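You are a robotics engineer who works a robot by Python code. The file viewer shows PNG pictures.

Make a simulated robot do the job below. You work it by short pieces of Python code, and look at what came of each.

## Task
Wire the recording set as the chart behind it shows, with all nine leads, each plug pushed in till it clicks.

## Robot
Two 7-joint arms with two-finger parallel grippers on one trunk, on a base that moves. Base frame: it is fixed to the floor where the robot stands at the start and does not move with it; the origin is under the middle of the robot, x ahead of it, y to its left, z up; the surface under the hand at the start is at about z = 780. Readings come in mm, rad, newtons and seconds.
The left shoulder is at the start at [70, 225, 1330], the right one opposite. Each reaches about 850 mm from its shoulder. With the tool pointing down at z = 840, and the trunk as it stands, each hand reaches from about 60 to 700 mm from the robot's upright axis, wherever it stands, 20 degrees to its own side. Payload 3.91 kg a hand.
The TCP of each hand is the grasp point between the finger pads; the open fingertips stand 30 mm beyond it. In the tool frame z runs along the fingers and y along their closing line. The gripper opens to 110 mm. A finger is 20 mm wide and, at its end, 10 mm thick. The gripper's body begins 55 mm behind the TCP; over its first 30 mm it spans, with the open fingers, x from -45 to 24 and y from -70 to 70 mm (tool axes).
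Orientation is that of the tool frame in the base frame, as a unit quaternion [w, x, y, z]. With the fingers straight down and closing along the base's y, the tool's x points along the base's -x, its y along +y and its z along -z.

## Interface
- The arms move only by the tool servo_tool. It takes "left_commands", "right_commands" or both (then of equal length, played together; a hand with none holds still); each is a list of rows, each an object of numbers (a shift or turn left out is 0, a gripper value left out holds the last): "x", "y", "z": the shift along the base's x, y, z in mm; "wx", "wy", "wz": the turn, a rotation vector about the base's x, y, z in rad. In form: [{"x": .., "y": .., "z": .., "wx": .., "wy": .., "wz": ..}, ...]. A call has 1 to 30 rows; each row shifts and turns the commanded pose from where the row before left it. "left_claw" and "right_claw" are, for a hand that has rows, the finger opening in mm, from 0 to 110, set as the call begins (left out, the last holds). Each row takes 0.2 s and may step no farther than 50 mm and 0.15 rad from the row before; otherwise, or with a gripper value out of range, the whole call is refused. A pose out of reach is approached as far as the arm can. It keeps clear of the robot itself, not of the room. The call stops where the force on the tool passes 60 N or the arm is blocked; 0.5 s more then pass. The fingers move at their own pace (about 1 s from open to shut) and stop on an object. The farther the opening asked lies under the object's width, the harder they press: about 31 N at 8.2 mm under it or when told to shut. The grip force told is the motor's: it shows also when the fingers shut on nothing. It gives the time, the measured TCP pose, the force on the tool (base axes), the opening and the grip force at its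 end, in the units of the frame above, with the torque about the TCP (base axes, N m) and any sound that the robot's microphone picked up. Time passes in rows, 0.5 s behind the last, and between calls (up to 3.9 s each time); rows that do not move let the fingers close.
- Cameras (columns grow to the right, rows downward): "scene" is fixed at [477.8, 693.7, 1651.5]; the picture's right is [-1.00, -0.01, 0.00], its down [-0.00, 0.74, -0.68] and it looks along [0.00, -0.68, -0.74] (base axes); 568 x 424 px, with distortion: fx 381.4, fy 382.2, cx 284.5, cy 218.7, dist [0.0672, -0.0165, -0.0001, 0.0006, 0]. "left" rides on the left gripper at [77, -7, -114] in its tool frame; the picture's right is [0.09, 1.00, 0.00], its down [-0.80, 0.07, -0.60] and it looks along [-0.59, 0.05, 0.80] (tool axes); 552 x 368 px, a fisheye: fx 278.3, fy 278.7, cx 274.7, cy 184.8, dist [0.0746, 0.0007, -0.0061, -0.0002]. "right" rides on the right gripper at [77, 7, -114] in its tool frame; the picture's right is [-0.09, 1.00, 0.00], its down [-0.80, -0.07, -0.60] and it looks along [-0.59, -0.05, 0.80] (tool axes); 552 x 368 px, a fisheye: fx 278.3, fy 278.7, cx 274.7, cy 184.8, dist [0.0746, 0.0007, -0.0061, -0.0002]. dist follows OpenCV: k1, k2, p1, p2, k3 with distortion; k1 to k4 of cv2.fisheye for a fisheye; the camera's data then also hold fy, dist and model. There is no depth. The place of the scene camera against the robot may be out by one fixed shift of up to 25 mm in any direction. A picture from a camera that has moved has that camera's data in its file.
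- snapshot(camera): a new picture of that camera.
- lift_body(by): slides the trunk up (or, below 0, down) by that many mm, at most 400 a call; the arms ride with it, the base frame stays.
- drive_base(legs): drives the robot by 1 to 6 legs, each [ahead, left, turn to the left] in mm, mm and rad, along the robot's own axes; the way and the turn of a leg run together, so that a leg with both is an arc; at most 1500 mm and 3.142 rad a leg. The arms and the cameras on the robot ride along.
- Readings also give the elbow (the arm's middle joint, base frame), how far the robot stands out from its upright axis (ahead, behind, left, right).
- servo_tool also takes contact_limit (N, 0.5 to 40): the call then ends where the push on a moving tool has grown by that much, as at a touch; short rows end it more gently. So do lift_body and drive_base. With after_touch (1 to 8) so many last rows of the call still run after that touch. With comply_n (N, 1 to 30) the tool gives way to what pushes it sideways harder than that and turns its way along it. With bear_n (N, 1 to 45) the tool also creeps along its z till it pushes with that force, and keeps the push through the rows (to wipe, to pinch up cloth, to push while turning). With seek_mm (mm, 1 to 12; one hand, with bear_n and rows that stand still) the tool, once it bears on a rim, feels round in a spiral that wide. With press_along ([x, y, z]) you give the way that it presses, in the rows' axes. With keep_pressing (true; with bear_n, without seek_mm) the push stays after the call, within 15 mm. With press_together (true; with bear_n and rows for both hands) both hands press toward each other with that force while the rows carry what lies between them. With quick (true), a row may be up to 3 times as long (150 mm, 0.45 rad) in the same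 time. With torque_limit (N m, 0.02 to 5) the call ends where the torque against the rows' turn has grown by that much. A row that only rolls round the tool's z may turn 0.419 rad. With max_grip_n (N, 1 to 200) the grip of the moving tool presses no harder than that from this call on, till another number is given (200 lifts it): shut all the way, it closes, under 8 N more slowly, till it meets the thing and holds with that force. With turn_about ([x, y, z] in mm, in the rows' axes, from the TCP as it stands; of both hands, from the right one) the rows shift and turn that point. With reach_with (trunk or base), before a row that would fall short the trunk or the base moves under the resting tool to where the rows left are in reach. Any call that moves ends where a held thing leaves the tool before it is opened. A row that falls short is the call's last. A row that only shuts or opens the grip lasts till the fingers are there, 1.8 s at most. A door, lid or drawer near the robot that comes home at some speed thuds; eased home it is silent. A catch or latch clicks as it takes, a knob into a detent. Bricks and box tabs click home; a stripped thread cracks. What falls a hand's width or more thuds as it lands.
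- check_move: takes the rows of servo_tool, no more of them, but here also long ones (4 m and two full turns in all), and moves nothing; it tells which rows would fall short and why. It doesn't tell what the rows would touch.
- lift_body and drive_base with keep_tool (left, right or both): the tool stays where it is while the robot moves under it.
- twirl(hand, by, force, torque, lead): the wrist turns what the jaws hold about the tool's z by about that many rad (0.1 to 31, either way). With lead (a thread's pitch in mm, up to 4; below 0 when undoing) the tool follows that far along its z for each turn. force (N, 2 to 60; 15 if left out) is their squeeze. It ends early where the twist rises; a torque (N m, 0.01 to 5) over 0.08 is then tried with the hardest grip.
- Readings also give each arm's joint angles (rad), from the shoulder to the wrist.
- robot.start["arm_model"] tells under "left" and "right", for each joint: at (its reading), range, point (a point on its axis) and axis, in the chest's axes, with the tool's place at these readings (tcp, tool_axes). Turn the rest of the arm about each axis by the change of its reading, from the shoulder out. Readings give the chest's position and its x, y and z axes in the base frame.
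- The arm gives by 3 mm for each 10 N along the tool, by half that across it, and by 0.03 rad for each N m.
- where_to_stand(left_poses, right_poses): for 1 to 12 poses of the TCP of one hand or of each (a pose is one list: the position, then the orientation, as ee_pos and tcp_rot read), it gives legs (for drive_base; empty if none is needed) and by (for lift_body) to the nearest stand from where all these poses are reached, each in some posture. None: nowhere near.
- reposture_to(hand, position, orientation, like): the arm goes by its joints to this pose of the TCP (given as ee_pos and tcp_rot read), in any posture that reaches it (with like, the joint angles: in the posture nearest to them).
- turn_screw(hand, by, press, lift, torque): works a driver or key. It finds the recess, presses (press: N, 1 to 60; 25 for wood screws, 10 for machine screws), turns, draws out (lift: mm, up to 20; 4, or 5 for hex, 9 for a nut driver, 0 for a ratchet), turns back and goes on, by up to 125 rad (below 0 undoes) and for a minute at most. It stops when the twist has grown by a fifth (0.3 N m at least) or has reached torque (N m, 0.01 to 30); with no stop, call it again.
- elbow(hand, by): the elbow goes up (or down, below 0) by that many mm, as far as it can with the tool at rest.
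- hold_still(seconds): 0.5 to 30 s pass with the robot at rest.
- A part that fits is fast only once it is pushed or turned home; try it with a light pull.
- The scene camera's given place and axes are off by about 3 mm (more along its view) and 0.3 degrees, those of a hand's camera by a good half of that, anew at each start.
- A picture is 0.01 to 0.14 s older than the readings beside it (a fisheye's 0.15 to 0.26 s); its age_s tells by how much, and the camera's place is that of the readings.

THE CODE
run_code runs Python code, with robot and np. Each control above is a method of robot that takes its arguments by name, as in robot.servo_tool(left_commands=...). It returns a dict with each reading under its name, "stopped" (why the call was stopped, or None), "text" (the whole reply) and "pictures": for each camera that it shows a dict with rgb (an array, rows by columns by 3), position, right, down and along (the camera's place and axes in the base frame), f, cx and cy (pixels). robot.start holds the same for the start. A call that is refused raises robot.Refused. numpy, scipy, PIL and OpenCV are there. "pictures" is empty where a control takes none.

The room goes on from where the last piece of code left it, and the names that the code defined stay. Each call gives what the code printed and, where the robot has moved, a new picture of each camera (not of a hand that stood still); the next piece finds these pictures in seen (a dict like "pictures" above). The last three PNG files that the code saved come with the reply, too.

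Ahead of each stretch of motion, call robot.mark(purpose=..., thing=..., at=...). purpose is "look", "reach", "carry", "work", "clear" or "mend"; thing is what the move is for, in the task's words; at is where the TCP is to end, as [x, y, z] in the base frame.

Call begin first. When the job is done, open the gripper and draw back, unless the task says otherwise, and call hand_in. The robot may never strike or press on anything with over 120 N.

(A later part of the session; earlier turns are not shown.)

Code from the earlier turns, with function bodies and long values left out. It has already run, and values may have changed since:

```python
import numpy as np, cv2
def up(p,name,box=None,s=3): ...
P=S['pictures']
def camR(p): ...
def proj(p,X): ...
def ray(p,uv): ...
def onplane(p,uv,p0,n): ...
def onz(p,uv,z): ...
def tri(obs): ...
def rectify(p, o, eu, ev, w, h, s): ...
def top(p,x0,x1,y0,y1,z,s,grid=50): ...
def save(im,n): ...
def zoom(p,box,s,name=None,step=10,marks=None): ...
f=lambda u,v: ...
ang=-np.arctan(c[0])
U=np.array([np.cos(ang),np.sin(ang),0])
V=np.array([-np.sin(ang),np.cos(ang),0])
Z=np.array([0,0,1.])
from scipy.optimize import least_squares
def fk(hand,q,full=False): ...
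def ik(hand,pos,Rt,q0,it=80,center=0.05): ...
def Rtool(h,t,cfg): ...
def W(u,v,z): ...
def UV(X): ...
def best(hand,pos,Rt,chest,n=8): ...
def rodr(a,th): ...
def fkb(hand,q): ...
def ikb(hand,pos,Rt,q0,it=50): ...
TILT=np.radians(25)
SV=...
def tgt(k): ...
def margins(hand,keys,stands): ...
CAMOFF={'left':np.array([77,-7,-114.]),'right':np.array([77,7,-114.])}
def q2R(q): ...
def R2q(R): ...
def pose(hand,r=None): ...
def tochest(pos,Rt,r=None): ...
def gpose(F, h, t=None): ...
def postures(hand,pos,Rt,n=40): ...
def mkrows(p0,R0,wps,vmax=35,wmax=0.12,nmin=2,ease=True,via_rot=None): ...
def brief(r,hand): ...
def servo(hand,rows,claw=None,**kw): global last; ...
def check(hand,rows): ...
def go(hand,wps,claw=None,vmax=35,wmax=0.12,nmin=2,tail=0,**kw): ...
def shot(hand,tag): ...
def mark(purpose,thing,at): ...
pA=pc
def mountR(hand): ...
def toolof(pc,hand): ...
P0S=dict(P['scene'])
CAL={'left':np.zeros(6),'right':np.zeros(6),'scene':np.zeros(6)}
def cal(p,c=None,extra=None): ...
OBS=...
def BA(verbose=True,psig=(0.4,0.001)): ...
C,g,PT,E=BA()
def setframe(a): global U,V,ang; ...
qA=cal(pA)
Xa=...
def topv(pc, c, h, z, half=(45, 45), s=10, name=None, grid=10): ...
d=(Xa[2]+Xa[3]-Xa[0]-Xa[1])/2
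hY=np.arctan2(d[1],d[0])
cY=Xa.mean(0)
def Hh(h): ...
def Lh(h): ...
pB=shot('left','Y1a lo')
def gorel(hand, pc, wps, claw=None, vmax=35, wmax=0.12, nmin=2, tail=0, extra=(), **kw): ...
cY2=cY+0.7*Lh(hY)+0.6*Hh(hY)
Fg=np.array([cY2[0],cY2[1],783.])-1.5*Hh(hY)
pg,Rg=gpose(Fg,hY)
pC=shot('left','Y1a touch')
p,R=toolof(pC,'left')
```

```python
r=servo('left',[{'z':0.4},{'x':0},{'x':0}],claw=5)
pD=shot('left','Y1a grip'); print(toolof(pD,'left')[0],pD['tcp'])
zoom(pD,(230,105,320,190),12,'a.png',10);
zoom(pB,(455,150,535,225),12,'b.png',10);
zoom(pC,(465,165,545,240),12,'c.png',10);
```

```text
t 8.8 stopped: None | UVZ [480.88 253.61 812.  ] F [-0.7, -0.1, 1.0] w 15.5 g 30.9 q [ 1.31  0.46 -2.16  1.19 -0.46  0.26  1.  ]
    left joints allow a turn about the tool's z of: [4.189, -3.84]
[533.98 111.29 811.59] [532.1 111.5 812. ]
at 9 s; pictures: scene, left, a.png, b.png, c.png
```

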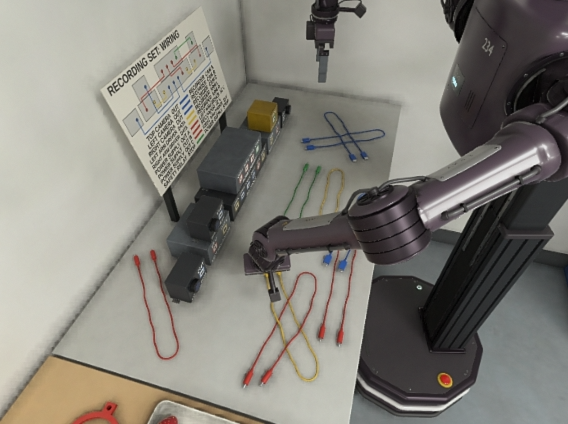

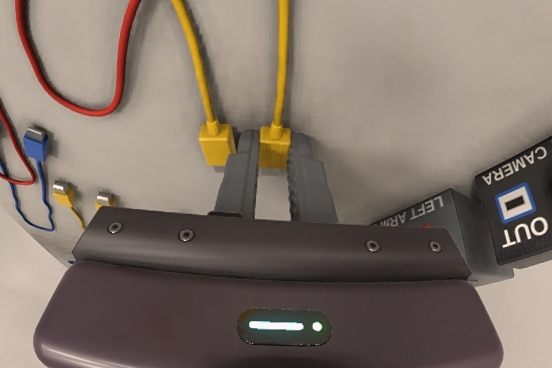

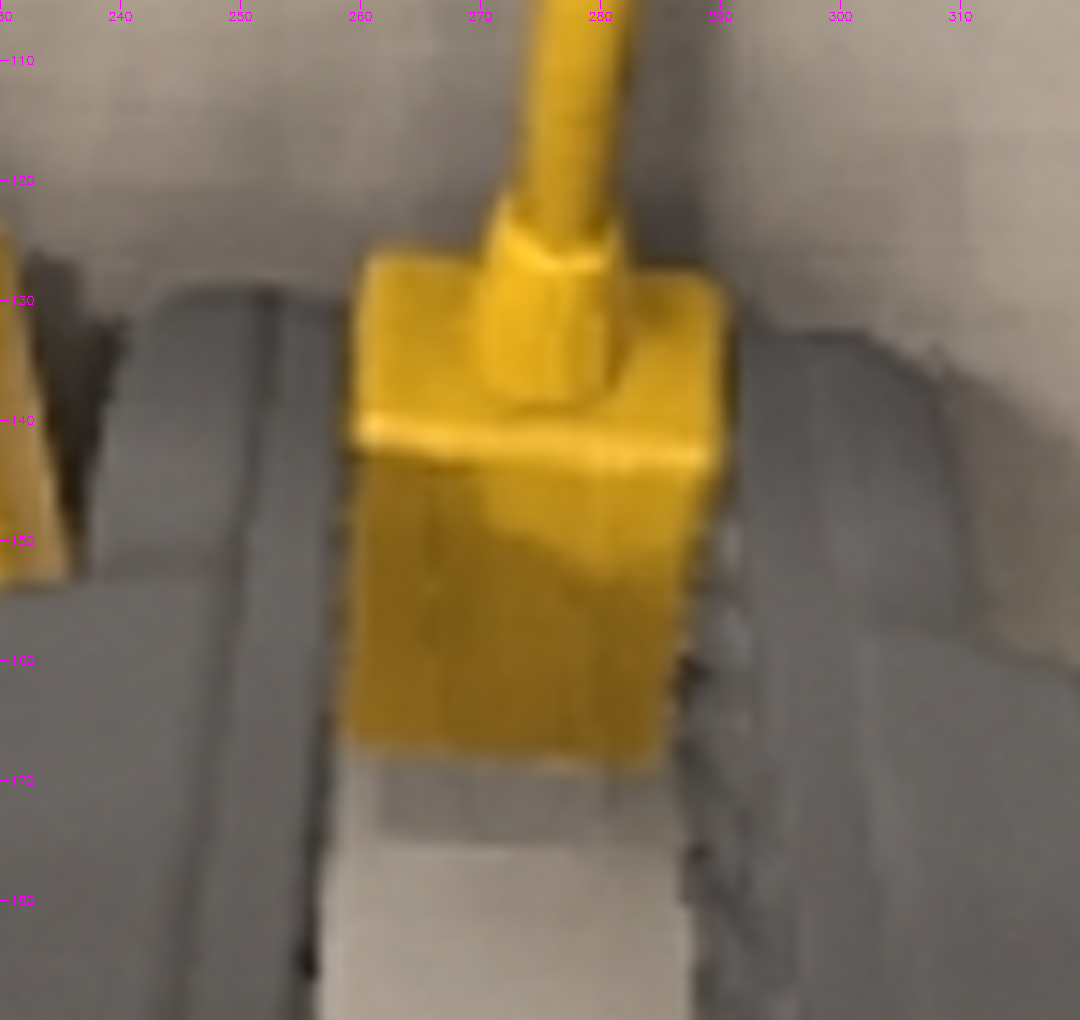

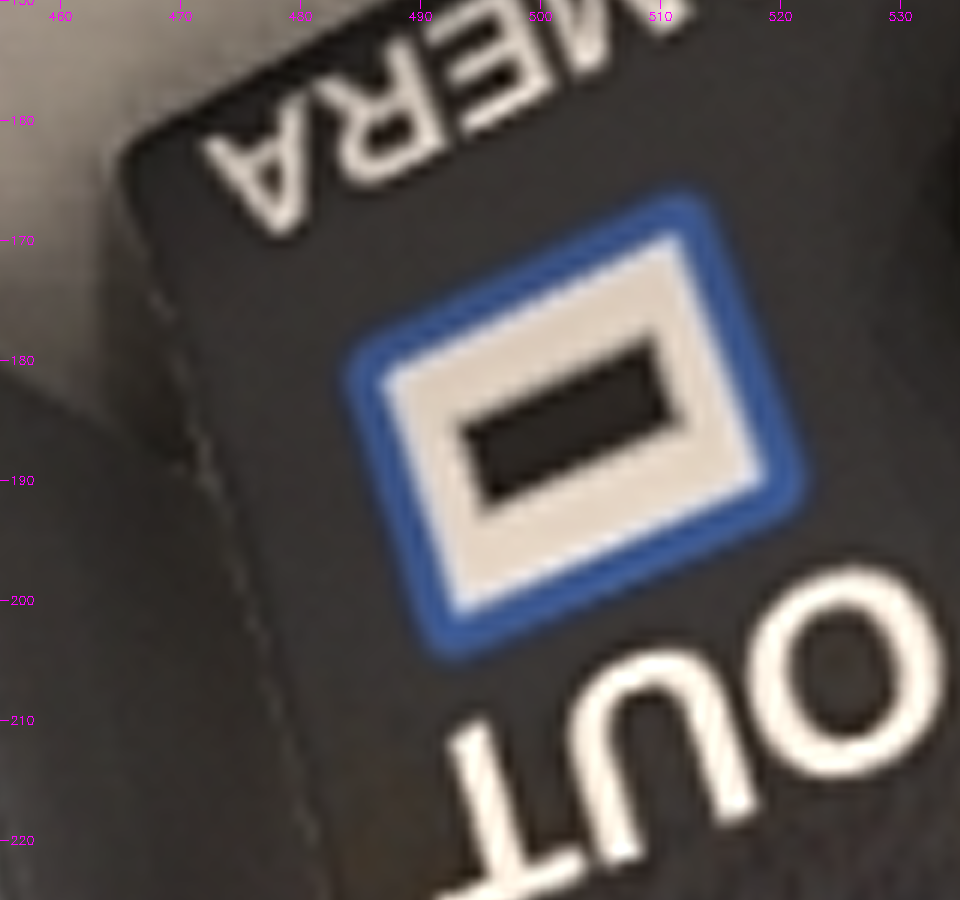

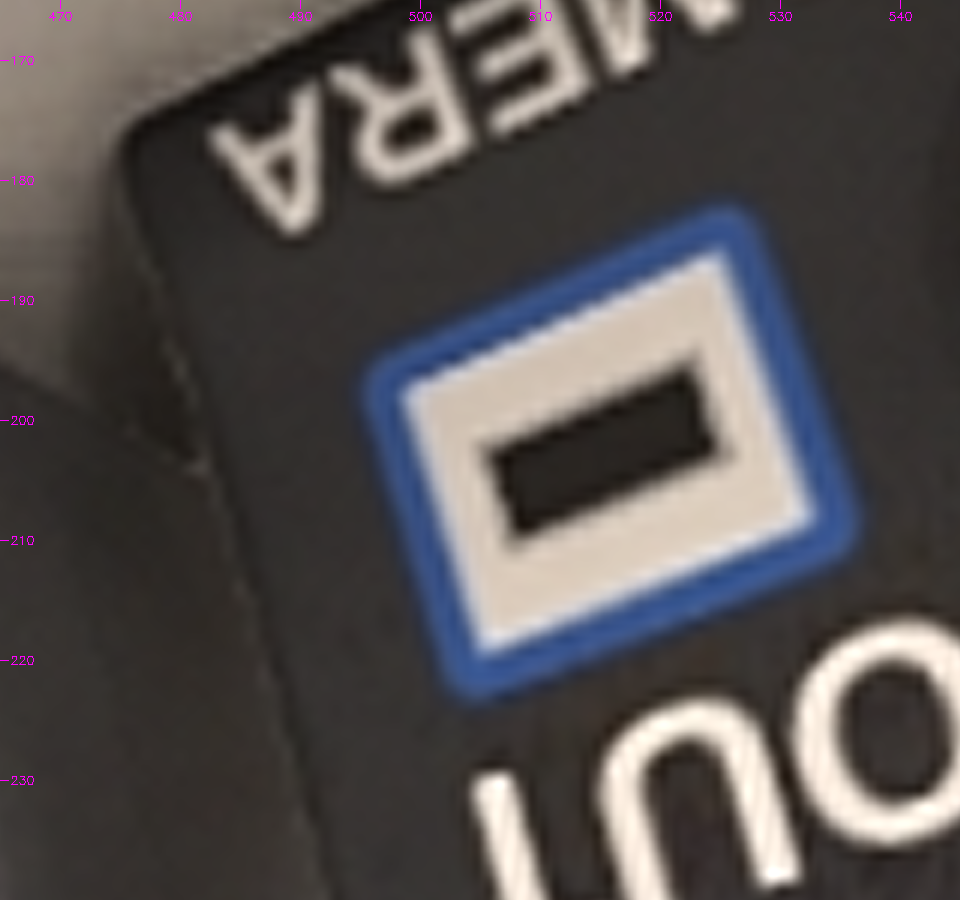

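```python
def z2(box,s,u,v): return (box[0]+u/s,box[1]+v/s)
def darkc(pc,uv,rad=8,thr=None,show=False):
    # centroid of the dark opening inside the white plate, by soft threshold
    im=cv2.cvtColor(pc['rgb'],cv2.COLOR_RGB2GRAY).astype(np.float32); s=8
    xs=uv[0]+np.arange(-rad*s,rad*s+1)/s; ys=uv[1]+np.arange(-rad*s,rad*s+1)/s
    Xg,Yg=np.meshgrid(xs,ys); sub=cv2.remap(im,Xg.astype(np.float32),Yg.astype(np.float32),cv2.INTER_CUBIC)
    c=rad*s; lo=sub[c-s:c+s+1,c-s:c+s+1].min(); hi=np.percentile(sub,92); t=thr or (lo+hi)/2
    n,lab=cv2.connectedComponents((sub<t).astype(np.uint8),connectivity=4)
    w=sub[c-s:c+s+1,c-s:c+s+1]; j,i=np.unravel_index(w.argmin(),w.shape); m=lab==lab[c-s+j,c-s+i]
    touch=m[0].any() or m[-1].any() or m[:,0].any() or m[:,-1].any()
    return np.array([Xg[m].mean(),Yg[m].mean()]),m.sum()/s/s,touch
for p_,uv in[(pA,(450.7,126.7)),(pA,(388,165.4)),(pA,(347.8,189.2)),(pB,(502.4,185.3)),(pC,(515.3,202.6))]: print(darkc(p_,uv,13))
OBS+=[(pB,'LCAM',darkc(pB,(502.4,185.3),13)[0],.3),(pC,'LCAM',darkc(pC,(515.3,202.6),13)[0],.3)]
bB=(190,60);bC=(210,90)
OBS+=[(pA,'yaRT',(280.3,79.0),.3),(pA,'yaFT',(277.8,100.5),.3),(pA,'yaRB',(280.6,71.4),.4),
      (pB,'yaRT',z2(bB,8,699,526),.3),(pB,'yaFT',z2(bB,8,678,729),.3),(pB,'yaRB',z2(bB,8,703,423),.4),
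      (pC,'yaRT',z2(bC,9,581,466),.3),(pC,'yaFT',z2(bC,9,552,697),.3),(pC,'yaRB',z2(bC,9,588,330),.4)]
C,g,PT,E=BA(psig=(0.6,0.002)); CAL.update(C); setframe(g[0])
for k in PT:
    if k[0]=='y' or k in('LCAM','LD12','LDdata'): print(k,UV(PT[k]))
print(E)
qC=cal(pC,extra=E['Y1a touch'])
print('USB hole',[UV(onplane(qC,z2((465,165),12,u,v),W(g[1],0,0),U)) for u,v in[(480,445),(698,358),(728,458),(512,545)]])
qA=cal(pA,extra=E['Y1a hi'])
print('RJ hole',[UV(onplane(qA,z2((330,100),9,u,v),W(g[1],0,0),U)) for u,v in[(122,795),(180,760),(195,810),(138,845)]])
print('nose',[UV(onz(qC,z2(bC,9,u,v),PT['yaFT'][2]-2)) for u,v in[(455,760),(635,770)]])
```

```text
(array([450.61, 126.69]), np.float64(68.53125), np.False_)
(array([387.87, 165.46]), np.float64(18.03125), np.False_)
(array([347.74, 189.32]), np.float64(41.90625), np.False_)
(array([502.35, 185.3 ]), np.float64(134.734375), np.False_)
(array([515.26, 202.72]), np.float64(157.765625), np.False_)
cost 14.211865529161997 face -16.0189058043323 [638.88 812.75 882.31] sd 0.1558710238888532 [1.   0.96 1.02]
left [ 0.81 -0.75  2.42] [-1.02  1.44  0.58]
right [-0.46 -0.16  3.02] [-0.36 -2.52  0.73]
L0 max 0.5 rms 0.14
R0 max 0.6 rms 0.22
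Y1a hi max 0.29 rms 0.09
Y1a lo max 0.18 rms 0.1
Y1a touch max 0.18 rms 0.07
fing max 0.34 rms 0.25
fing max 0.62 rms 0.6
fing max 0.28 rms 0.27
fing max 0.66 rms 0.48
LCAM [639.05 312.97 812.73]
LD12 [638.87 228.03 812.78]
LDdata [638.84 157.9  812.76]
y1a [487.37 240.49 790.44]
y1b [458.69 226.53 790.21]
y2a [388.86  74.9  789.87]
y2b [343.94  72.91 789.43]
yaFT [493.49 227.64 789.71]
yaRB [481.6  253.33 781.09]
yaRT [481.78 252.93 791.1 ]
{'L0': array([ 0.15,  0.23, -0.3 , -0.  ,  0.  , -0.  ]), 'R0': array([-0.06, -0.02,  0.29, -0.  , -0.  ,  0.  ]), 'Y1a hi': array([ 0.62, -0.03,  0.63, -0.  ,  0.  ,  0.  ]), 'Y1a lo': array([ 0.09, -0.17, -0.41,  0.  ,  0.  ,  0.  ]), 'Y1a touch': array([-1.07,  0.1 , -0.07, -0.  , -0.  , -0.  ])}
USB hole [array([638.88, 305.96, 809.41]), array([638.88, 320.17, 809.87]), array([638.88, 319.93, 816.05]), array([638.88, 306.01, 815.86])]
RJ hole [array([638.88, 149.59, 807.77]), array([638.88, 162.57, 807.75]), array([638.88, 164.61, 816.85]), array([638.88, 152.1 , 817.19])]
nose [array([492.96, 213.53, 787.71]), array([504.8 , 219.23, 787.71])]
at 9 s; pictures: none, as the robot has not moved
```

```python
FACE=g[1]; SK={k:PT[k].copy() for k in SV}
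p0,R0=pose('left')
pi_,Ri=gpose(SK['LDdata']-45*U-1.4*Z,ang)
wps=[(p0+[0,0,28],R0),(pi_-18*U+[0,0,8],Ri),(pi_,Ri)]
print(check('left',mkrows(p0,R0,wps,30,0.13)))
mark('carry','yellow lead plug to LEFT ARM DRIVER DATA',pi_)
r=go('left',wps,vmax=30,wmax=0.13,tail=2)
pE=shot('left','LDdata pre'); print(toolof(pE,'left')[0],pE['tcp'])
up(np.ascontiguousarray(pE['rgb'][::-1,::-1]),'b.png',(0,130,552,368),2.7)
zoom(pE,(230,115,320,220),10,'a.png',10,marks=[proj(cal(pE),SK['LDdata'])]);
```

```text
every row is in reach
t 11.9 stopped: None | UVZ [580.27 157.86 839.1 ] F [-0.6, 0.6, 0.2] w 15.5 g 31.1 q [ 1.15  0.11 -1.77  0.95 -0.73 -0.41  2.01]
    left joints allow a turn about the tool's z of: [5.585, -2.793]
   miss [-0.89 -0.04  0.55] [4.71 6.44 3.06]
[600.97  -7.98 837.7 ] [601.3  -8.4 839.1]
at 12 s; pictures: scene, left, b.png, a.png
```

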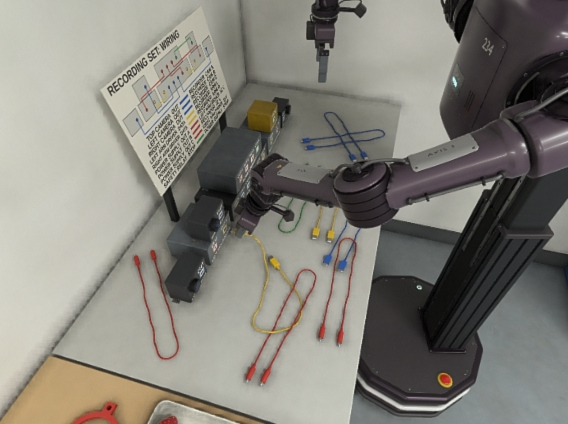

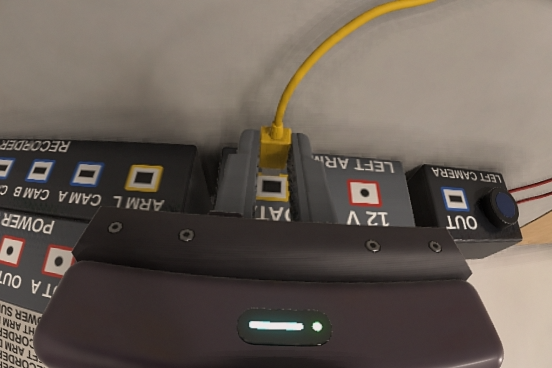

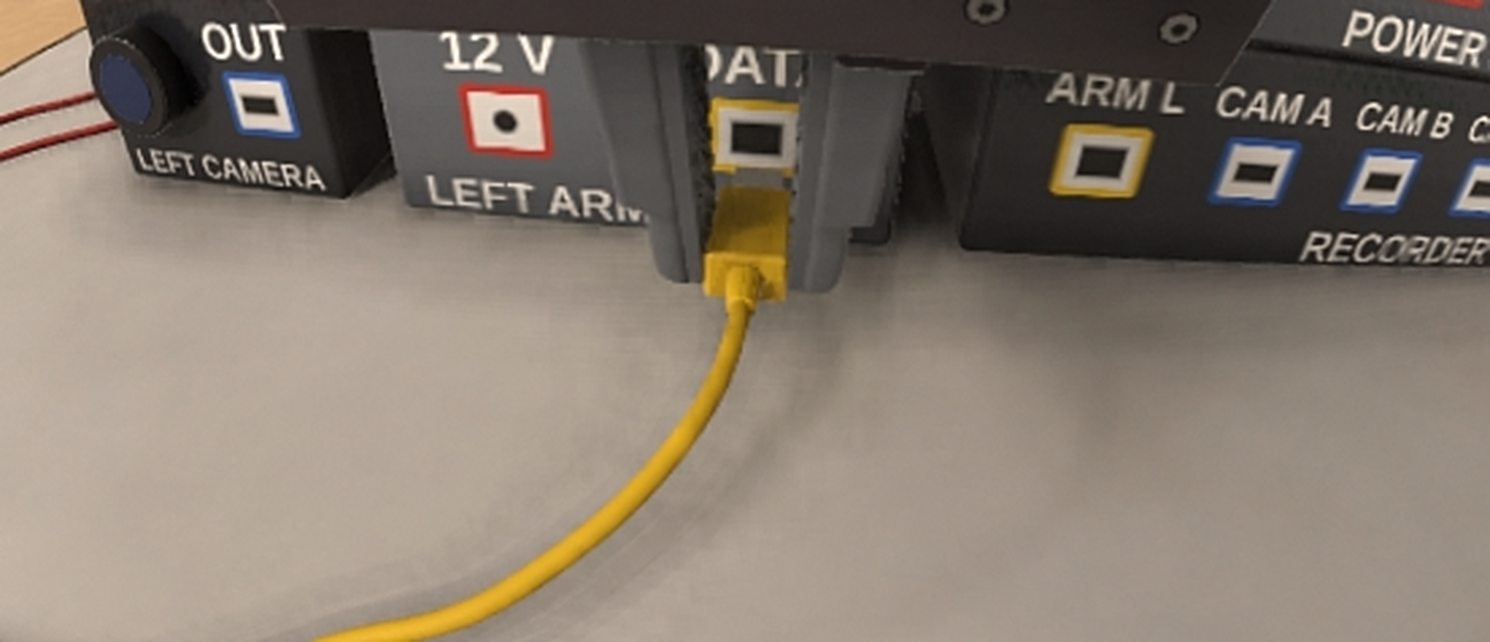

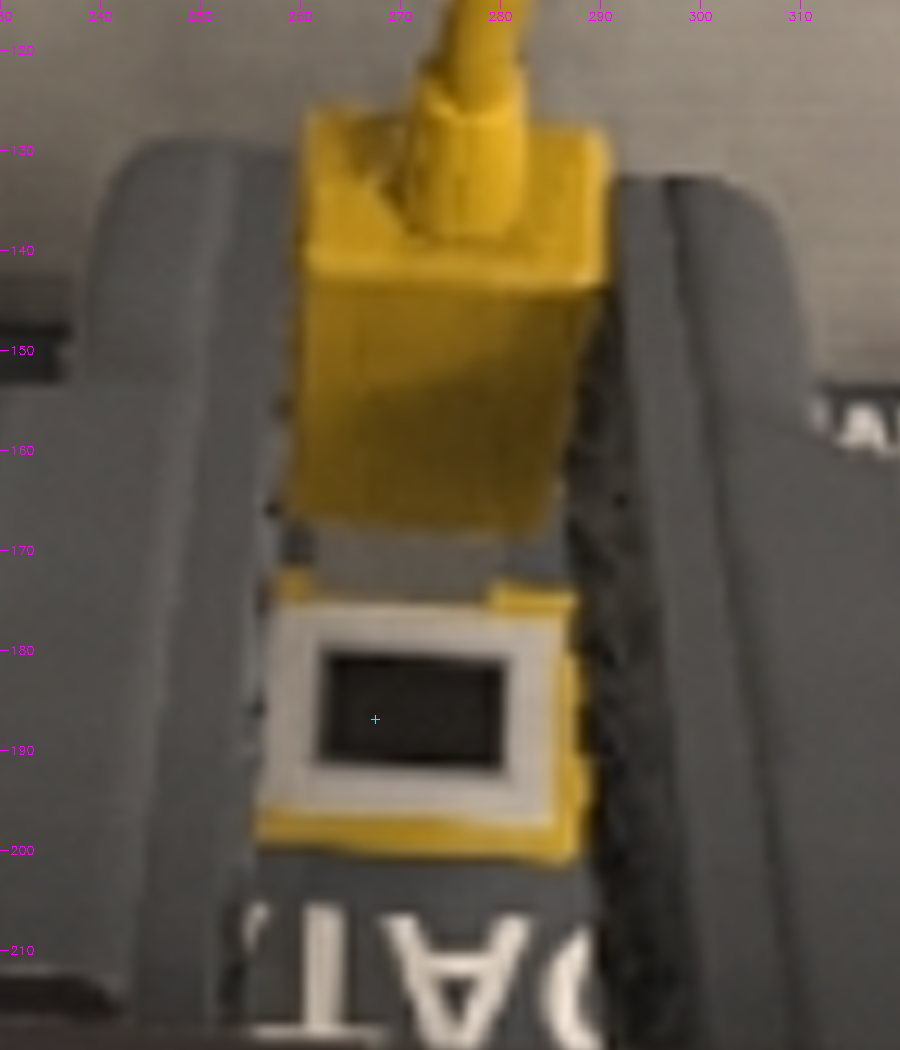

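```python
def addsockets(pc,names,guess={},rad=13):
    q=cal(pc)
    for k in names:
        uv=guess.get(k,proj(q,SK[k])); c,a,t=darkc(pc,uv,rad); print(k,c,a,t,'pred diff',c-proj(q,SK[k]))
        if not t: OBS.append((pc,k,c,0.25))
addsockets(pE,['LCAM','LD12','LDdata','ARML','CAMA','CAMB','OUTB'],{'LCAM':(456,198.7),'LD12':(364.5,192.5),'LDdata':(271.2,186.2),'ARML':(144,178),'CAMA':(86,173.5),'CAMB':(40,170),'OUTB':(11,251)})
C,g,PT,E=BA(psig=(0.6,0.002)); CAL.update(C); setframe(g[0]); FACE=g[1]; SK={k:PT[k].copy() for k in SV}
for k in SK: print(k,UV(SK[k]),end='; ')
print();print(E[pE['tag']]*[1,1,1,1e3,1e3,1e3])
def toolcam(hand):
    # calibrated camera in the tool frame
    b=P[hand]; q={k:b[k] for k in('f','fy','cx','cy','dist','model')}; R=mountR(hand); q.update(position=CAMOFF[hand].copy(),right=R[:,0],down=R[:,1],along=R[:,2],hand=hand); return cal(q)
# 'plug frame' of the hand: origin at the fingertip centre F, axes forward, left, up at the nominal tilt
def pf(t=None):
    t=TILT if t is None else t; return Rtool(0,t,'under')
def handcam(hand,t=None):
    q=toolcam(hand); R=pf(t); q['position']=R@(q['position']-[0,0,30]); 
    for k in('right','down','along'): q[k]=R@q[k]
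    return q
hc=handcam('left'); print('cam in F frame',hc['position'])
for nm,uv,z in [('rear top',(275.1,142.0),7.0),('front top',(271.6,167.6),7.2),('rear bottom',(275.9,126.8),-4.2),('nose top',(270.3,175.5),5.4)]: print(nm,onz(hc,uv,z))
qE=cal(pE,extra=E[pE['tag']])
def inF(q,hand,X,t=None):
    # world point -> F frame, through the (adjusted) camera pose q
    hc=handcam(hand,t); return camR(hc)@camR(q).T@(X-q['position'])+hc['position']
print('socket in F',inF(qE,'left',SK['LDdata']),'U axis in F',camR(hc)@camR(qE).T@U)
```

```text
LCAM [455.25 198.38] 77.375 False pred diff [ 2.34 -1.  ]
LD12 [364.31 192.36] 53.609375 False pred diff [ 3.04 -0.9 ]
LDdata [270.94 186.09] 226.421875 False pred diff [ 3.4  -0.79]
ARML [143.38 177.39] 186.65625 False pred diff [ 2.6  -0.64]
CAMA [ 86.52 173.26] 97.625 False pred diff [ 2.23 -0.76]
CAMB [ 39.37 169.95] 75.9375 False pred diff [ 1.91 -0.66]
OUTB [  9.4 250.2] 42.296875 False pred diff [1.28 0.1 ]
cost 17.10816105265887 face -15.97227150416171 [638.24 813.05 882.8 ] sd 0.1466100456376304 [0.79 0.79 0.8 ]
left [ 0.54 -0.71  2.17] [-0.86  2.62  0.48]
right [ 0.39 -0.14  3.87] [-0.24 -1.52  0.47]
L0 max 0.41 rms 0.13
R0 max 0.64 rms 0.22
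Y1a hi max 0.36 rms 0.11
Y1a lo max 0.18 rms 0.1
Y1a touch max 0.18 rms 0.08
LDdata pre max 0.06 rms 0.03
fing max 0.53 rms 0.38
fing max 0.52 rms 0.52
fing max 0.33 rms 0.27
fing max 0.92 rms 0.66
LCAM [638.38 313.12 813.02]; LD12 [638.22 228.5  813.08]; LDdata [638.19 158.62 813.09]; ARML [638.27  64.24 813.09]; CAMA [638.18  14.46 813.03]; CAMB [638.22 -35.54 813.  ]; CAMC [638.21 -85.77 813.05]; REC12 [ 638.2  -135.34  813.04]; ARMR [ 638.31 -185.61  813.06]; RDdata [ 638.2  -280.22  813.04]; RD12 [ 638.32 -350.89  813.09]; RCAM [ 638.21 -436.04  813.04]; TCAM [638.24 168.17 882.8 ]; OUTA [638.15  14.57 882.77]; OUTB [638.16 -35.47 882.86]; OUTC [638.3  -85.38 882.81]; PSTOP [ 638.26 -135.66  882.82]; RSTOP [ 638.28 -314.65  882.76]; 
[-0.76  0.41  0.03 -0.82 -1.7   0.48]
cam in F frame [-129.12   -6.39   96.29]
rear top [-12.3    0.17   7.  ]
front top [12.9   0.14  7.2 ]
rear bottom [-11.46   0.3   -4.2 ]
nose top [25.42  0.13  5.4 ]
socket in F [45.3   1.77  2.37] U axis in F [ 1. -0.  0.]
at 12 s; pictures: none, as the robot has not moved
```

```python
def row(v,w=None):
    d=dict(x=float(v[0]),y=float(v[1]),z=float(v[2]))
    if w is not None: d.update(wx=float(w[0]),wy=float(w[1]),wz=float(w[2]))
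    return d
pst=pose('left')[0]
rows=[row(5*U+1.6*V+1.0*Z),row(5*U),row(5*U)]+[row(2.5*U)]*8
mark('work','yellow lead plug into LEFT ARM DRIVER DATA',pst+33*U)
r=servo('left',rows,contact_limit=12)
print('moved',UV(pose('left')[0]-pst),'force UVZ',UV(r['left_force']),r['left_torque'])
pF=shot('left','LDdata in1'); zoom(pF,(230,115,320,220),10,'a.png',10);
```

```text
t 14.4 stopped: stopped in row 10 (left hand): the force on the tool changed by as much as was asked; the commanded pose now lies on the row's line, as far along as the tool got | UVZ [607.73 159.28 839.  ] F [-1.3, 1.6, 0.7] w 15.5 g 31.6 q [ 1.15  0.02 -1.76  0.76 -0.73 -0.34  1.94]
    left joints allow a turn about the tool's z of: [5.585, -2.793]
    stopped in row 10 (left hand): the force on the tool changed by as much as was asked; the commanded pose now lies on the row's line, as far along as the tool got
moved [27.33  1.89 -0.1 ] force UVZ [-1.69  1.18  0.7 ] [0.04, -0.02, 0.07]
at 14 s; pictures: scene, left, a.png
```

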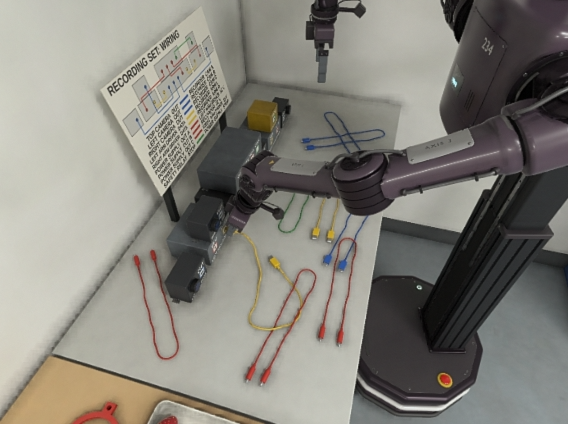

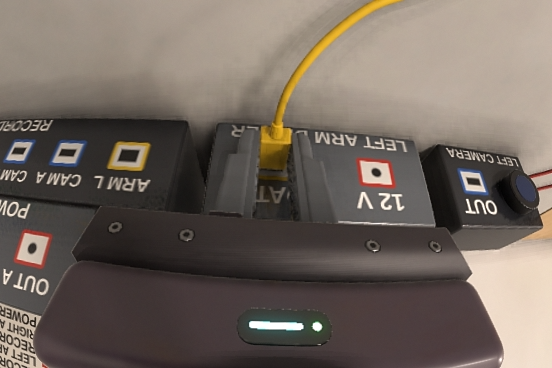

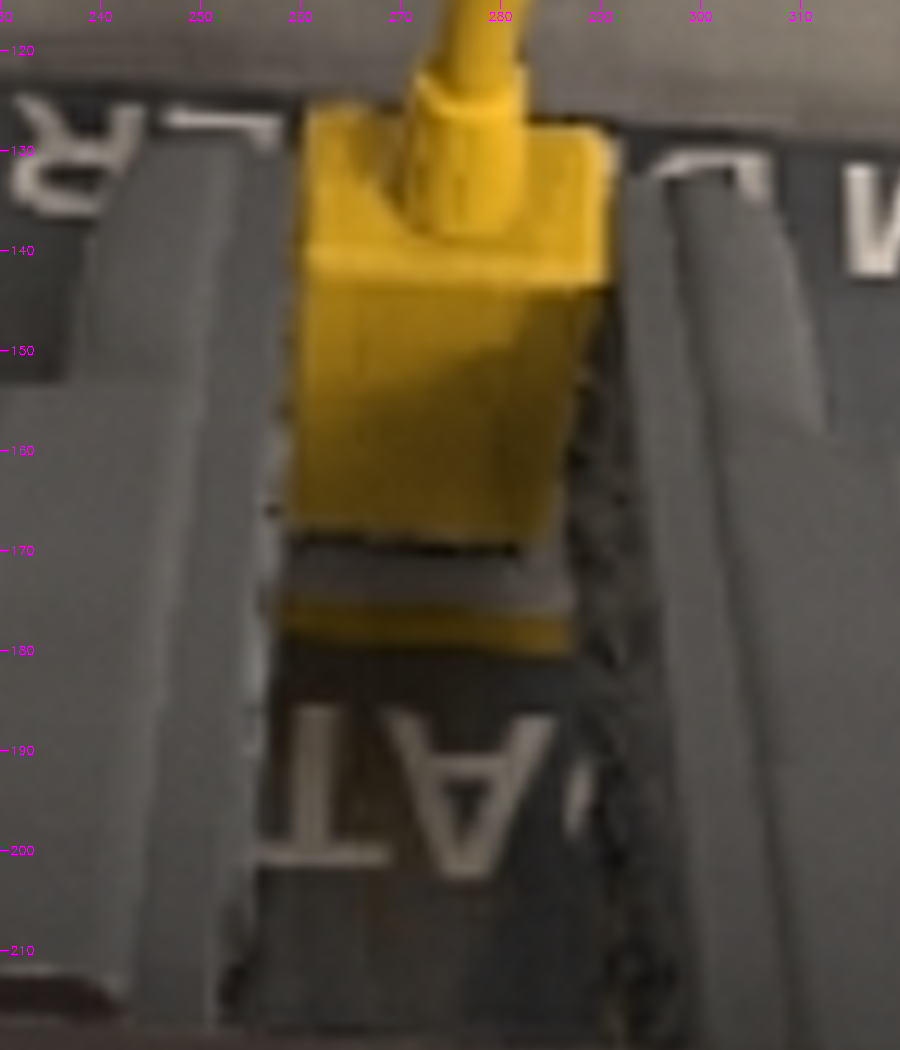

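```python
def campose(pc,names,guess={},rad=13,verbose=True,extra_obs=()):
    # adjust this picture's pose on the known sockets
    q=cal(pc); ob=[(SK[k],np.array(uv,float)) for k,uv in extra_obs]
    for k in names:
        uv=guess.get(k,proj(q,SK[k])); c,a,t=darkc(pc,uv,rad)
        if not t and np.abs(c-uv).max()<7: ob.append((SK[k],c))
        elif verbose: print('skip',k,c,uv,t)
    def res(e): 
        qq=cal(pc,extra=e); return np.r_[np.concatenate([(proj(qq,X)-c)/0.2 for X,c in ob]),e/([0.8]*3+[0.0025]*3)]
    s=least_squares(res,np.zeros(6),x_scale=[1]*3+[.003]*3)
    if verbose: print('n',len(ob),'adj',s.x*[1,1,1,1e3,1e3,1e3],'res',np.abs(s.fun[:-6]).max()*0.2)
    return cal(pc,extra=s.x)
qF=campose(pF,['LCAM','LD12','ARML','CAMA','CAMB','OUTA']); print('socket in F',inF(qF,'left',SK['LDdata']))
pst=pose('left')[0]
r=servo('left',[row(1.5*U)]*7,contact_limit=26)
print('moved',UV(pose('left')[0]-pst),'force UVZ',UV(r['left_force']),r['left_torque']); print(r.keys())
pG=shot('left','LDdata in2'); zoom(pG,(230,115,320,220),10,'a.png',10);
qG=campose(pG,['LCAM','LD12','ARML','CAMA','CAMB','OUTA']); print('socket in F',inF(qG,'left',SK['LDdata']))
```

```text
n 6 adj [-0.71 -0.76 -0.    1.28 -0.5  -0.73] res 0.12333104004281381
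socket in F [17.93 -0.02  1.29]
t 16.2 stopped: None | UVZ [611.65 159.05 839.9 ] F [-14.0, 6.3, 3.7] w 15.5 g 31.1 q [ 1.15 -0.03 -1.75  0.66 -0.74 -0.3   1.91]
    left joints allow a turn about the tool's z of: [5.585, -2.793]
    heard: snap
moved [ 3.91 -0.23  0.9 ] force UVZ [-15.19   2.2    3.7 ] [0.12, 0.19, 0.07]
dict_keys(['stopped', 'text', 'time_s', 'left_ee_pos', 'left_tcp_rot', 'left_force', 'left_torque', 'left_width', 'left_finger_force', 'left_joint angles', 'left_elbow', 'right_ee_pos', 'right_tcp_rot', 'right_force', 'right_torque', 'right_width', 'right_finger_force', 'right_joint angles', 'right_elbow', "left joints allow a turn about the tool's z of", 'trunk travel left (down, up)', 'robot x, y, heading', 'stands out', 'chest position', 'chest axes', 'heard', 'pictures'])
n 6 adj [-0.62 -0.91 -0.12  0.02 -1.33 -2.16] res 0.1706261862401277
socket in F [14.92  0.08  1.13]
at 16 s; pictures: scene, left, a.png
```

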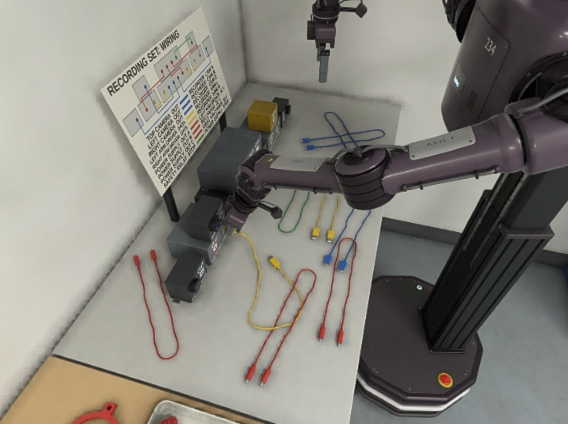

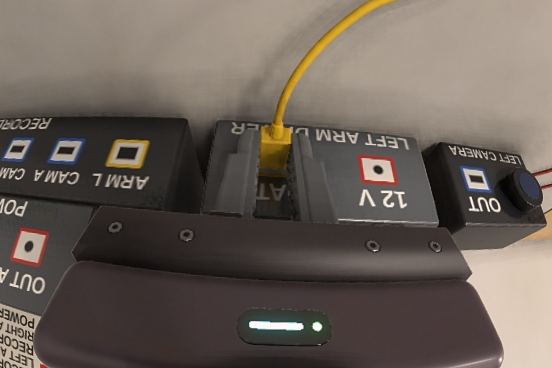

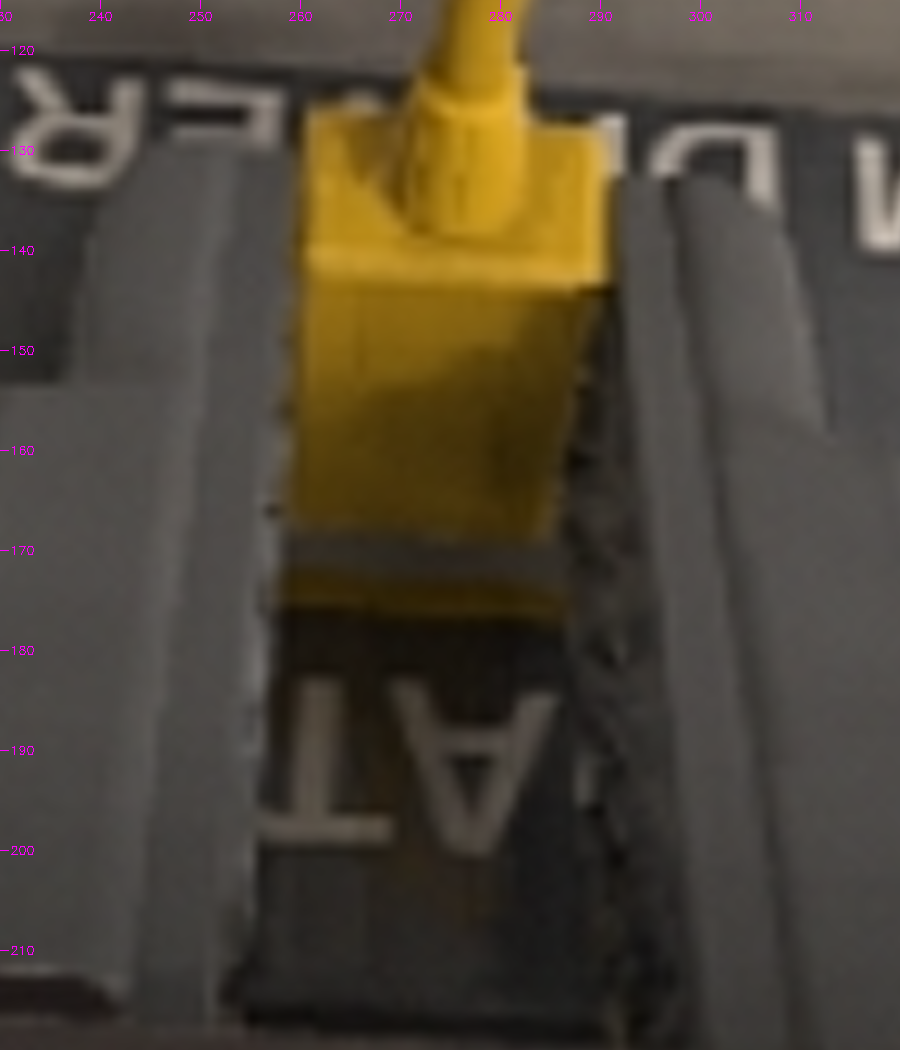

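```python
pst=pose('left')[0]
r=servo('left',[row(-3.5*U),row(-3.5*U),row(-2.5*U),{'x':0},{'x':0}])
print('moved',UV(pose('left')[0]-pst),'force UVZ',UV(r['left_force']),r['left_torque'])
pH=shot('left','LDdata pull')
qH=campose(pH,['LCAM','LD12','ARML','CAMA','CAMB','OUTA']); print('socket in F',inF(qH,'left',SK['LDdata']))
sc=robot.snapshot(camera='scene')['pictures']['scene']; sc=dict(sc); sc['hand']='scene'
zoom(sc,(200,200,360,400),6,'a.png',20);
```

```text
t 17.2 stopped: None | UVZ [611.14 159.01 839.4 ] F [4.9, 0.1, -0.7] w 15.5 g 30.9 q [ 1.15  0.01 -1.75  0.75 -0.72 -0.34  1.93]
    left joints allow a turn about the tool's z of: [5.585, -2.793]
moved [-0.51 -0.04 -0.5 ] force UVZ [ 4.68  1.44 -0.7 ] [0.04, -0.07, 0.01]
n 6 adj [-0.91 -0.82  0.31  1.25 -1.26  1.13] res 0.12358023282652653
socket in F [14.95  0.02  1.21]
at 17 s; pictures: scene, a.png
```

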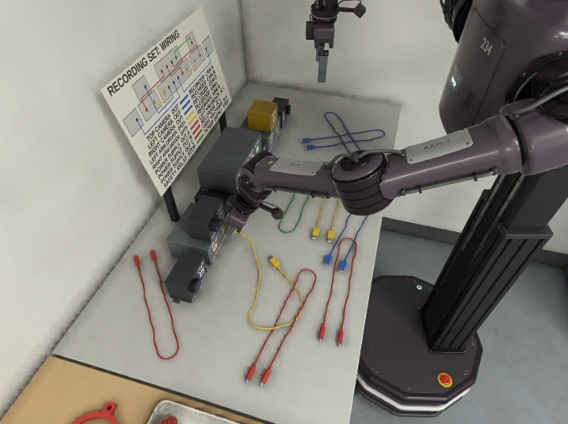

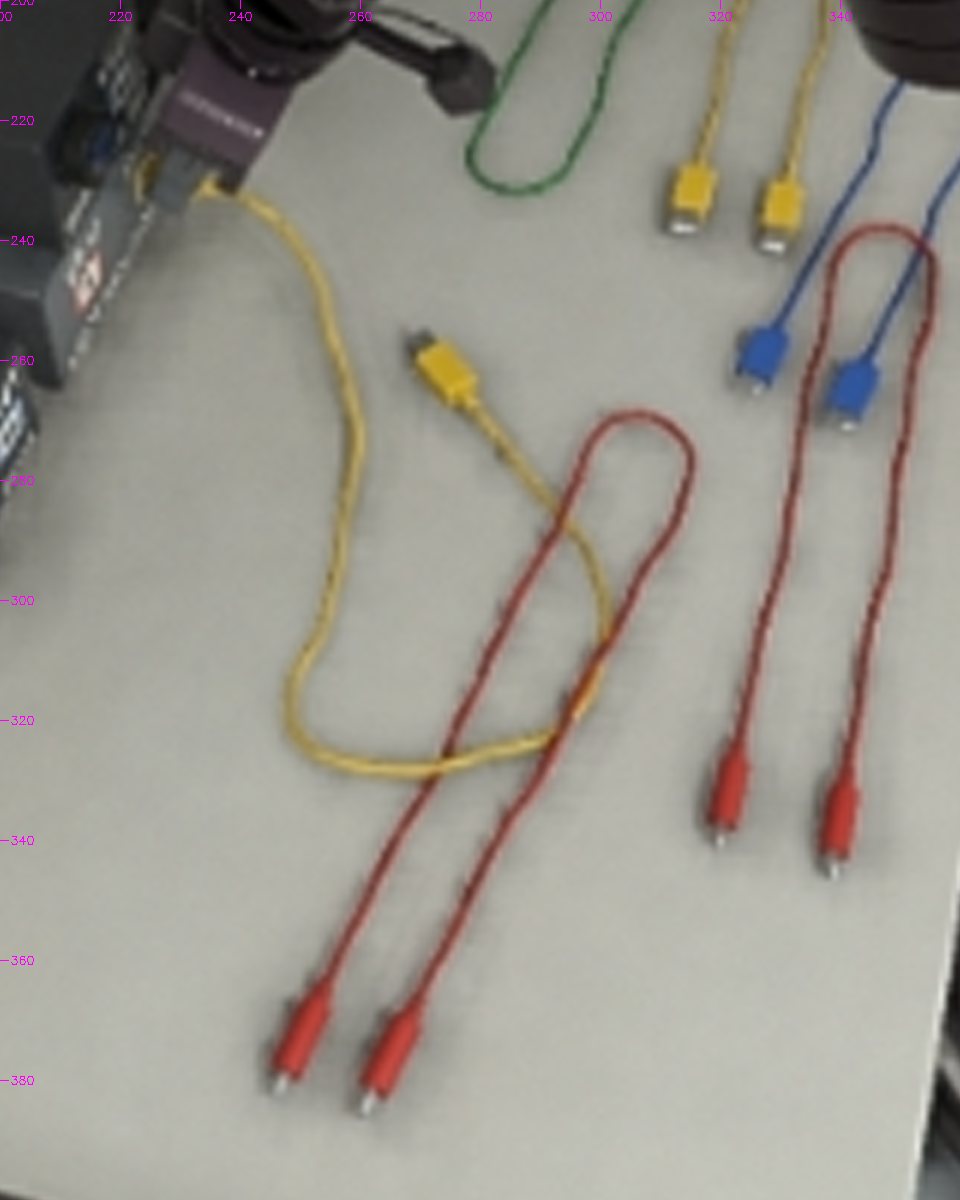

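```python
def cmask(rgb,col):
    r,g_,b=[rgb[...,i].astype(float) for i in range(3)]; s=r+g_+b+1
    if col=='y': return np.clip(((r+g_)/2-b)/s/0.28,0,1.5)*(np.abs(r-g_)/s<0.2)*(r>g_*0.95)
    if col=='b': return np.clip((b-r)/s/0.28,0,1.5)
    if col=='r': return np.clip((r-np.maximum(g_,b))/s/0.38,0,1.5)
    if col=='g': return np.clip((g_-np.maximum(r,b))/s/0.2,0,1.5)
def findplug(q,col,c,z,h0,half=40,s=4,minw=7,thr=0.55):
    im=rectify(q,[c[0]+half,c[1]+half,z],[0,-1,0],[-1,0,0],2*half,2*half,s)
    m=(cmask(im,col)>thr).astype(np.uint8); k=cv2.getStructuringElement(cv2.MORPH_ELLIPSE,(int(minw*s)|1,)*2)
    m=cv2.morphologyEx(m,cv2.MORPH_OPEN,k); n,lab,st,ce=cv2.connectedComponentsWithStats(m)
    i=1+np.argmin(np.linalg.norm(ce[1:]-half*s,axis=1)); v,u=np.nonzero(lab==i)
    X=np.stack([c[0]+half-(v+.5)/s,c[1]+half-(u+.5)/s],1); mu=X.mean(0); w,e=np.linalg.eigh(np.cov((X-mu).T)); d=e[:,1]
    if d@Hh(h0)[:2]<0: d=-d
    a=(X-mu)@d; b=(X-mu)@[-d[1],d[0]]
    return np.array([mu[0],mu[1],z]),np.arctan2(d[1],d[0]),(a.min(),a.max(),b.min(),b.max())
SO=[]
for k,col,z in[('y1a','y',787),('y1b','y',787),('y2a','y',787),('y2b','y',787),('b1a','b',785),('b1b','b',785)]:
    X=PT[k].copy()
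    X[2]=z; c,h,ext=findplug(P0S,col,X+[0,-10,0],z,0,25); SO.append((X,proj(P0S,c))); print(k,UV(X),UV(c)-UV(X))
for k,uv in {'LD12':(80+473/3.5,864/3.5),'LDdata':(80+507/3.5,803/3.5),'ARML':(80+547/3.5,718/3.5),'OUTA':(80+562/3.5,622/3.5),'PSTOP':(80+621/3.5,521/3.5),'LCAM':(80+427/3.5,950/3.5),'TCAM':(80+491/3.5,750/3.5),'ARMR':(80+641/3.5,545/3.5)}.items():
    SO.append((SK[k],np.array(uv)-0.4))
s=least_squares(lambda c:np.r_[np.concatenate([(proj(cal(P0S,c),X)-uv)/0.5 for X,uv in SO]),c/([15]*3+[0.005]*3)],np.zeros(6),x_scale=[1]*3+[.001]*3,loss='soft_l1')
CAL['scene']=s.x; print(s.x*[1,1,1,1e3,1e3,1e3],s.fun[:-6]*0.5)
def scene():
    sc=dict(robot.snapshot(camera='scene')['pictures']['scene']); sc['hand']='scene'; return cal(sc)
qs=scene(); c,h,ext=findplug(qs,'y',onz(qs,(274.3,261.7),787),787,ang-0.6); print(UV(c),np.degrees(h-ang),ext)
topv(qs,c,h,787,half=(60,60),s=7,name='a.png');
```

```text
y1a [487.02 240.91 787.  ] [ 1.1  -8.82  0.  ]
y1b [458.43 226.95 787.  ] [ 0.51 -8.51  0.  ]
y2a [388.86  75.58 787.  ] [  0.16 -16.95   0.  ]
y2b [344.03  73.55 787.  ] [  0.75 -17.05   0.  ]
b1a [334.36 158.89 785.  ] [ -0.34 -13.28   0.  ]
b1b [290.15 165.   785.  ] [  0.3  -11.91   0.  ]
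[-1.84  5.7   7.4  -5.29 -0.47 -1.8 ] [ 0.01 -1.16 -0.02 -1.3  -0.29  0.39  0.14  0.54 -0.07 -0.06  0.46 -0.27 -0.2   0.21 -0.08 -0.85  0.47  0.79  0.11  0.35 -0.18 -0.7  -0.27  0.34  0.14  0.02 -0.06  0.34]
[470.43 214.84 787.  ] -42.311321966439095 (np.float64(-23.461383186904342), np.float64(20.673164549941887), np.float64(-11.020401924064922), np.float64(10.941554551807187))
at 17 s; pictures: a.png
```

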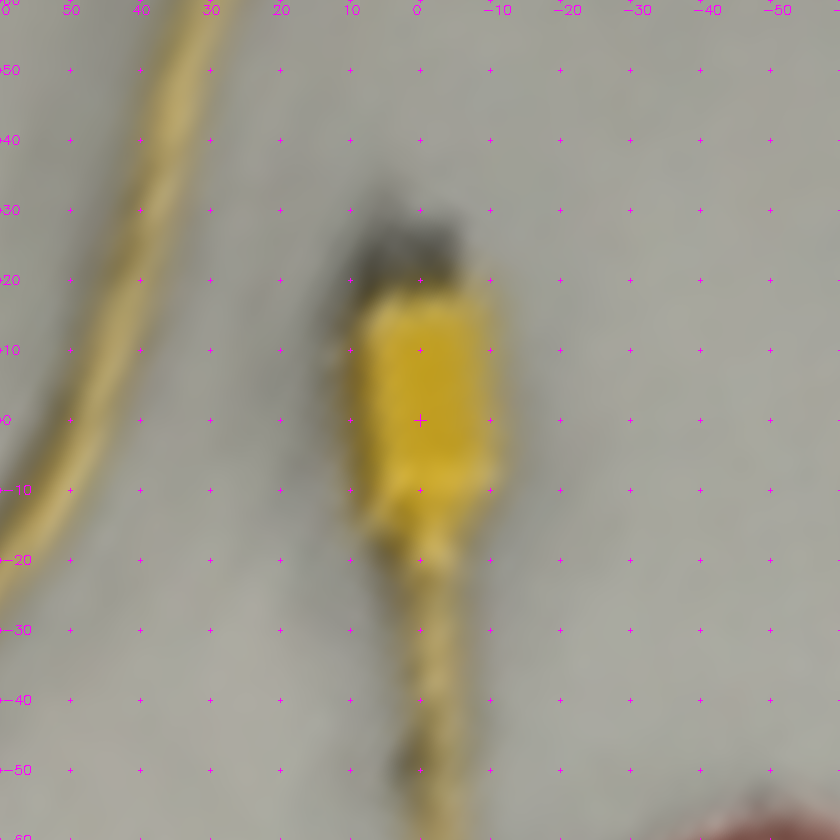

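```python
ZT=780.
def gtarget(c,h,back=1.5,zc=0.5,t=None):
    t=TILT if t is None else t
    return gpose(np.array([c[0],c[1],ZT+10*np.sin(t)+zc])-back*Hh(h),h,t)
def leave_to(hand,c,h,thing,claw,up_=30,via=None,t=None,hi=None,dry=False,vmax=35):
    p0,R0=pose(hand); pg,Rg=gtarget(c,h,t=t); pp=pg-up_*Rg[:,2]
    p1=p0-28*R0[:,2]-4*U
    wps=[(p1,R0)]+(via or [(pp-22*Rg[:,2]+[0,0,6],Rg)])+[(pp,Rg)]
    rows=mkrows(p0,R0,wps,vmax,0.135); txt=check(hand,rows[:30]); print(len(rows),txt)
    if dry or 'every row' not in txt: return
    mark('clear','plug just seated',p1); servo(hand,[{'x':0}],claw=claw)
    mark('reach',thing,pp); return go(hand,wps,vmax=vmax,wmax=0.135,tail=1)
h=ang+np.radians(-39); c=c+1.5*Hh(h)
leave_to('left',c,h,'yellow lead, second plug',25)
pI=shot('left','Y1b lo'); topv(cal(pI),c,h,791.5,name='a.png');
```

```text
8 every row is in reach
t 19.4 stopped: None | UVZ [608.5  160.23 841.2 ] F [0.3, -0.1, -0.2] w 24.7 g 0.0 q [ 1.15  0.02 -1.75  0.76 -0.72 -0.34  1.93]
    left joints allow a turn about the tool's z of: [5.585, -2.793]
t 22.1 stopped: None | UVZ [449.73 230.87 838.2 ] F [0.4, -0.8, 1.0] w 24.7 g 0.0 q [ 1.23  0.65 -1.96  1.54 -0.51 -0.19  1.37]
    left joints allow a turn about the tool's z of: [4.712, -3.316]
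   miss [-0.99  0.07 -0.9 ] [ 0.53 -0.79 -5.2 ]
at 22 s; pictures: scene, left, a.png
```

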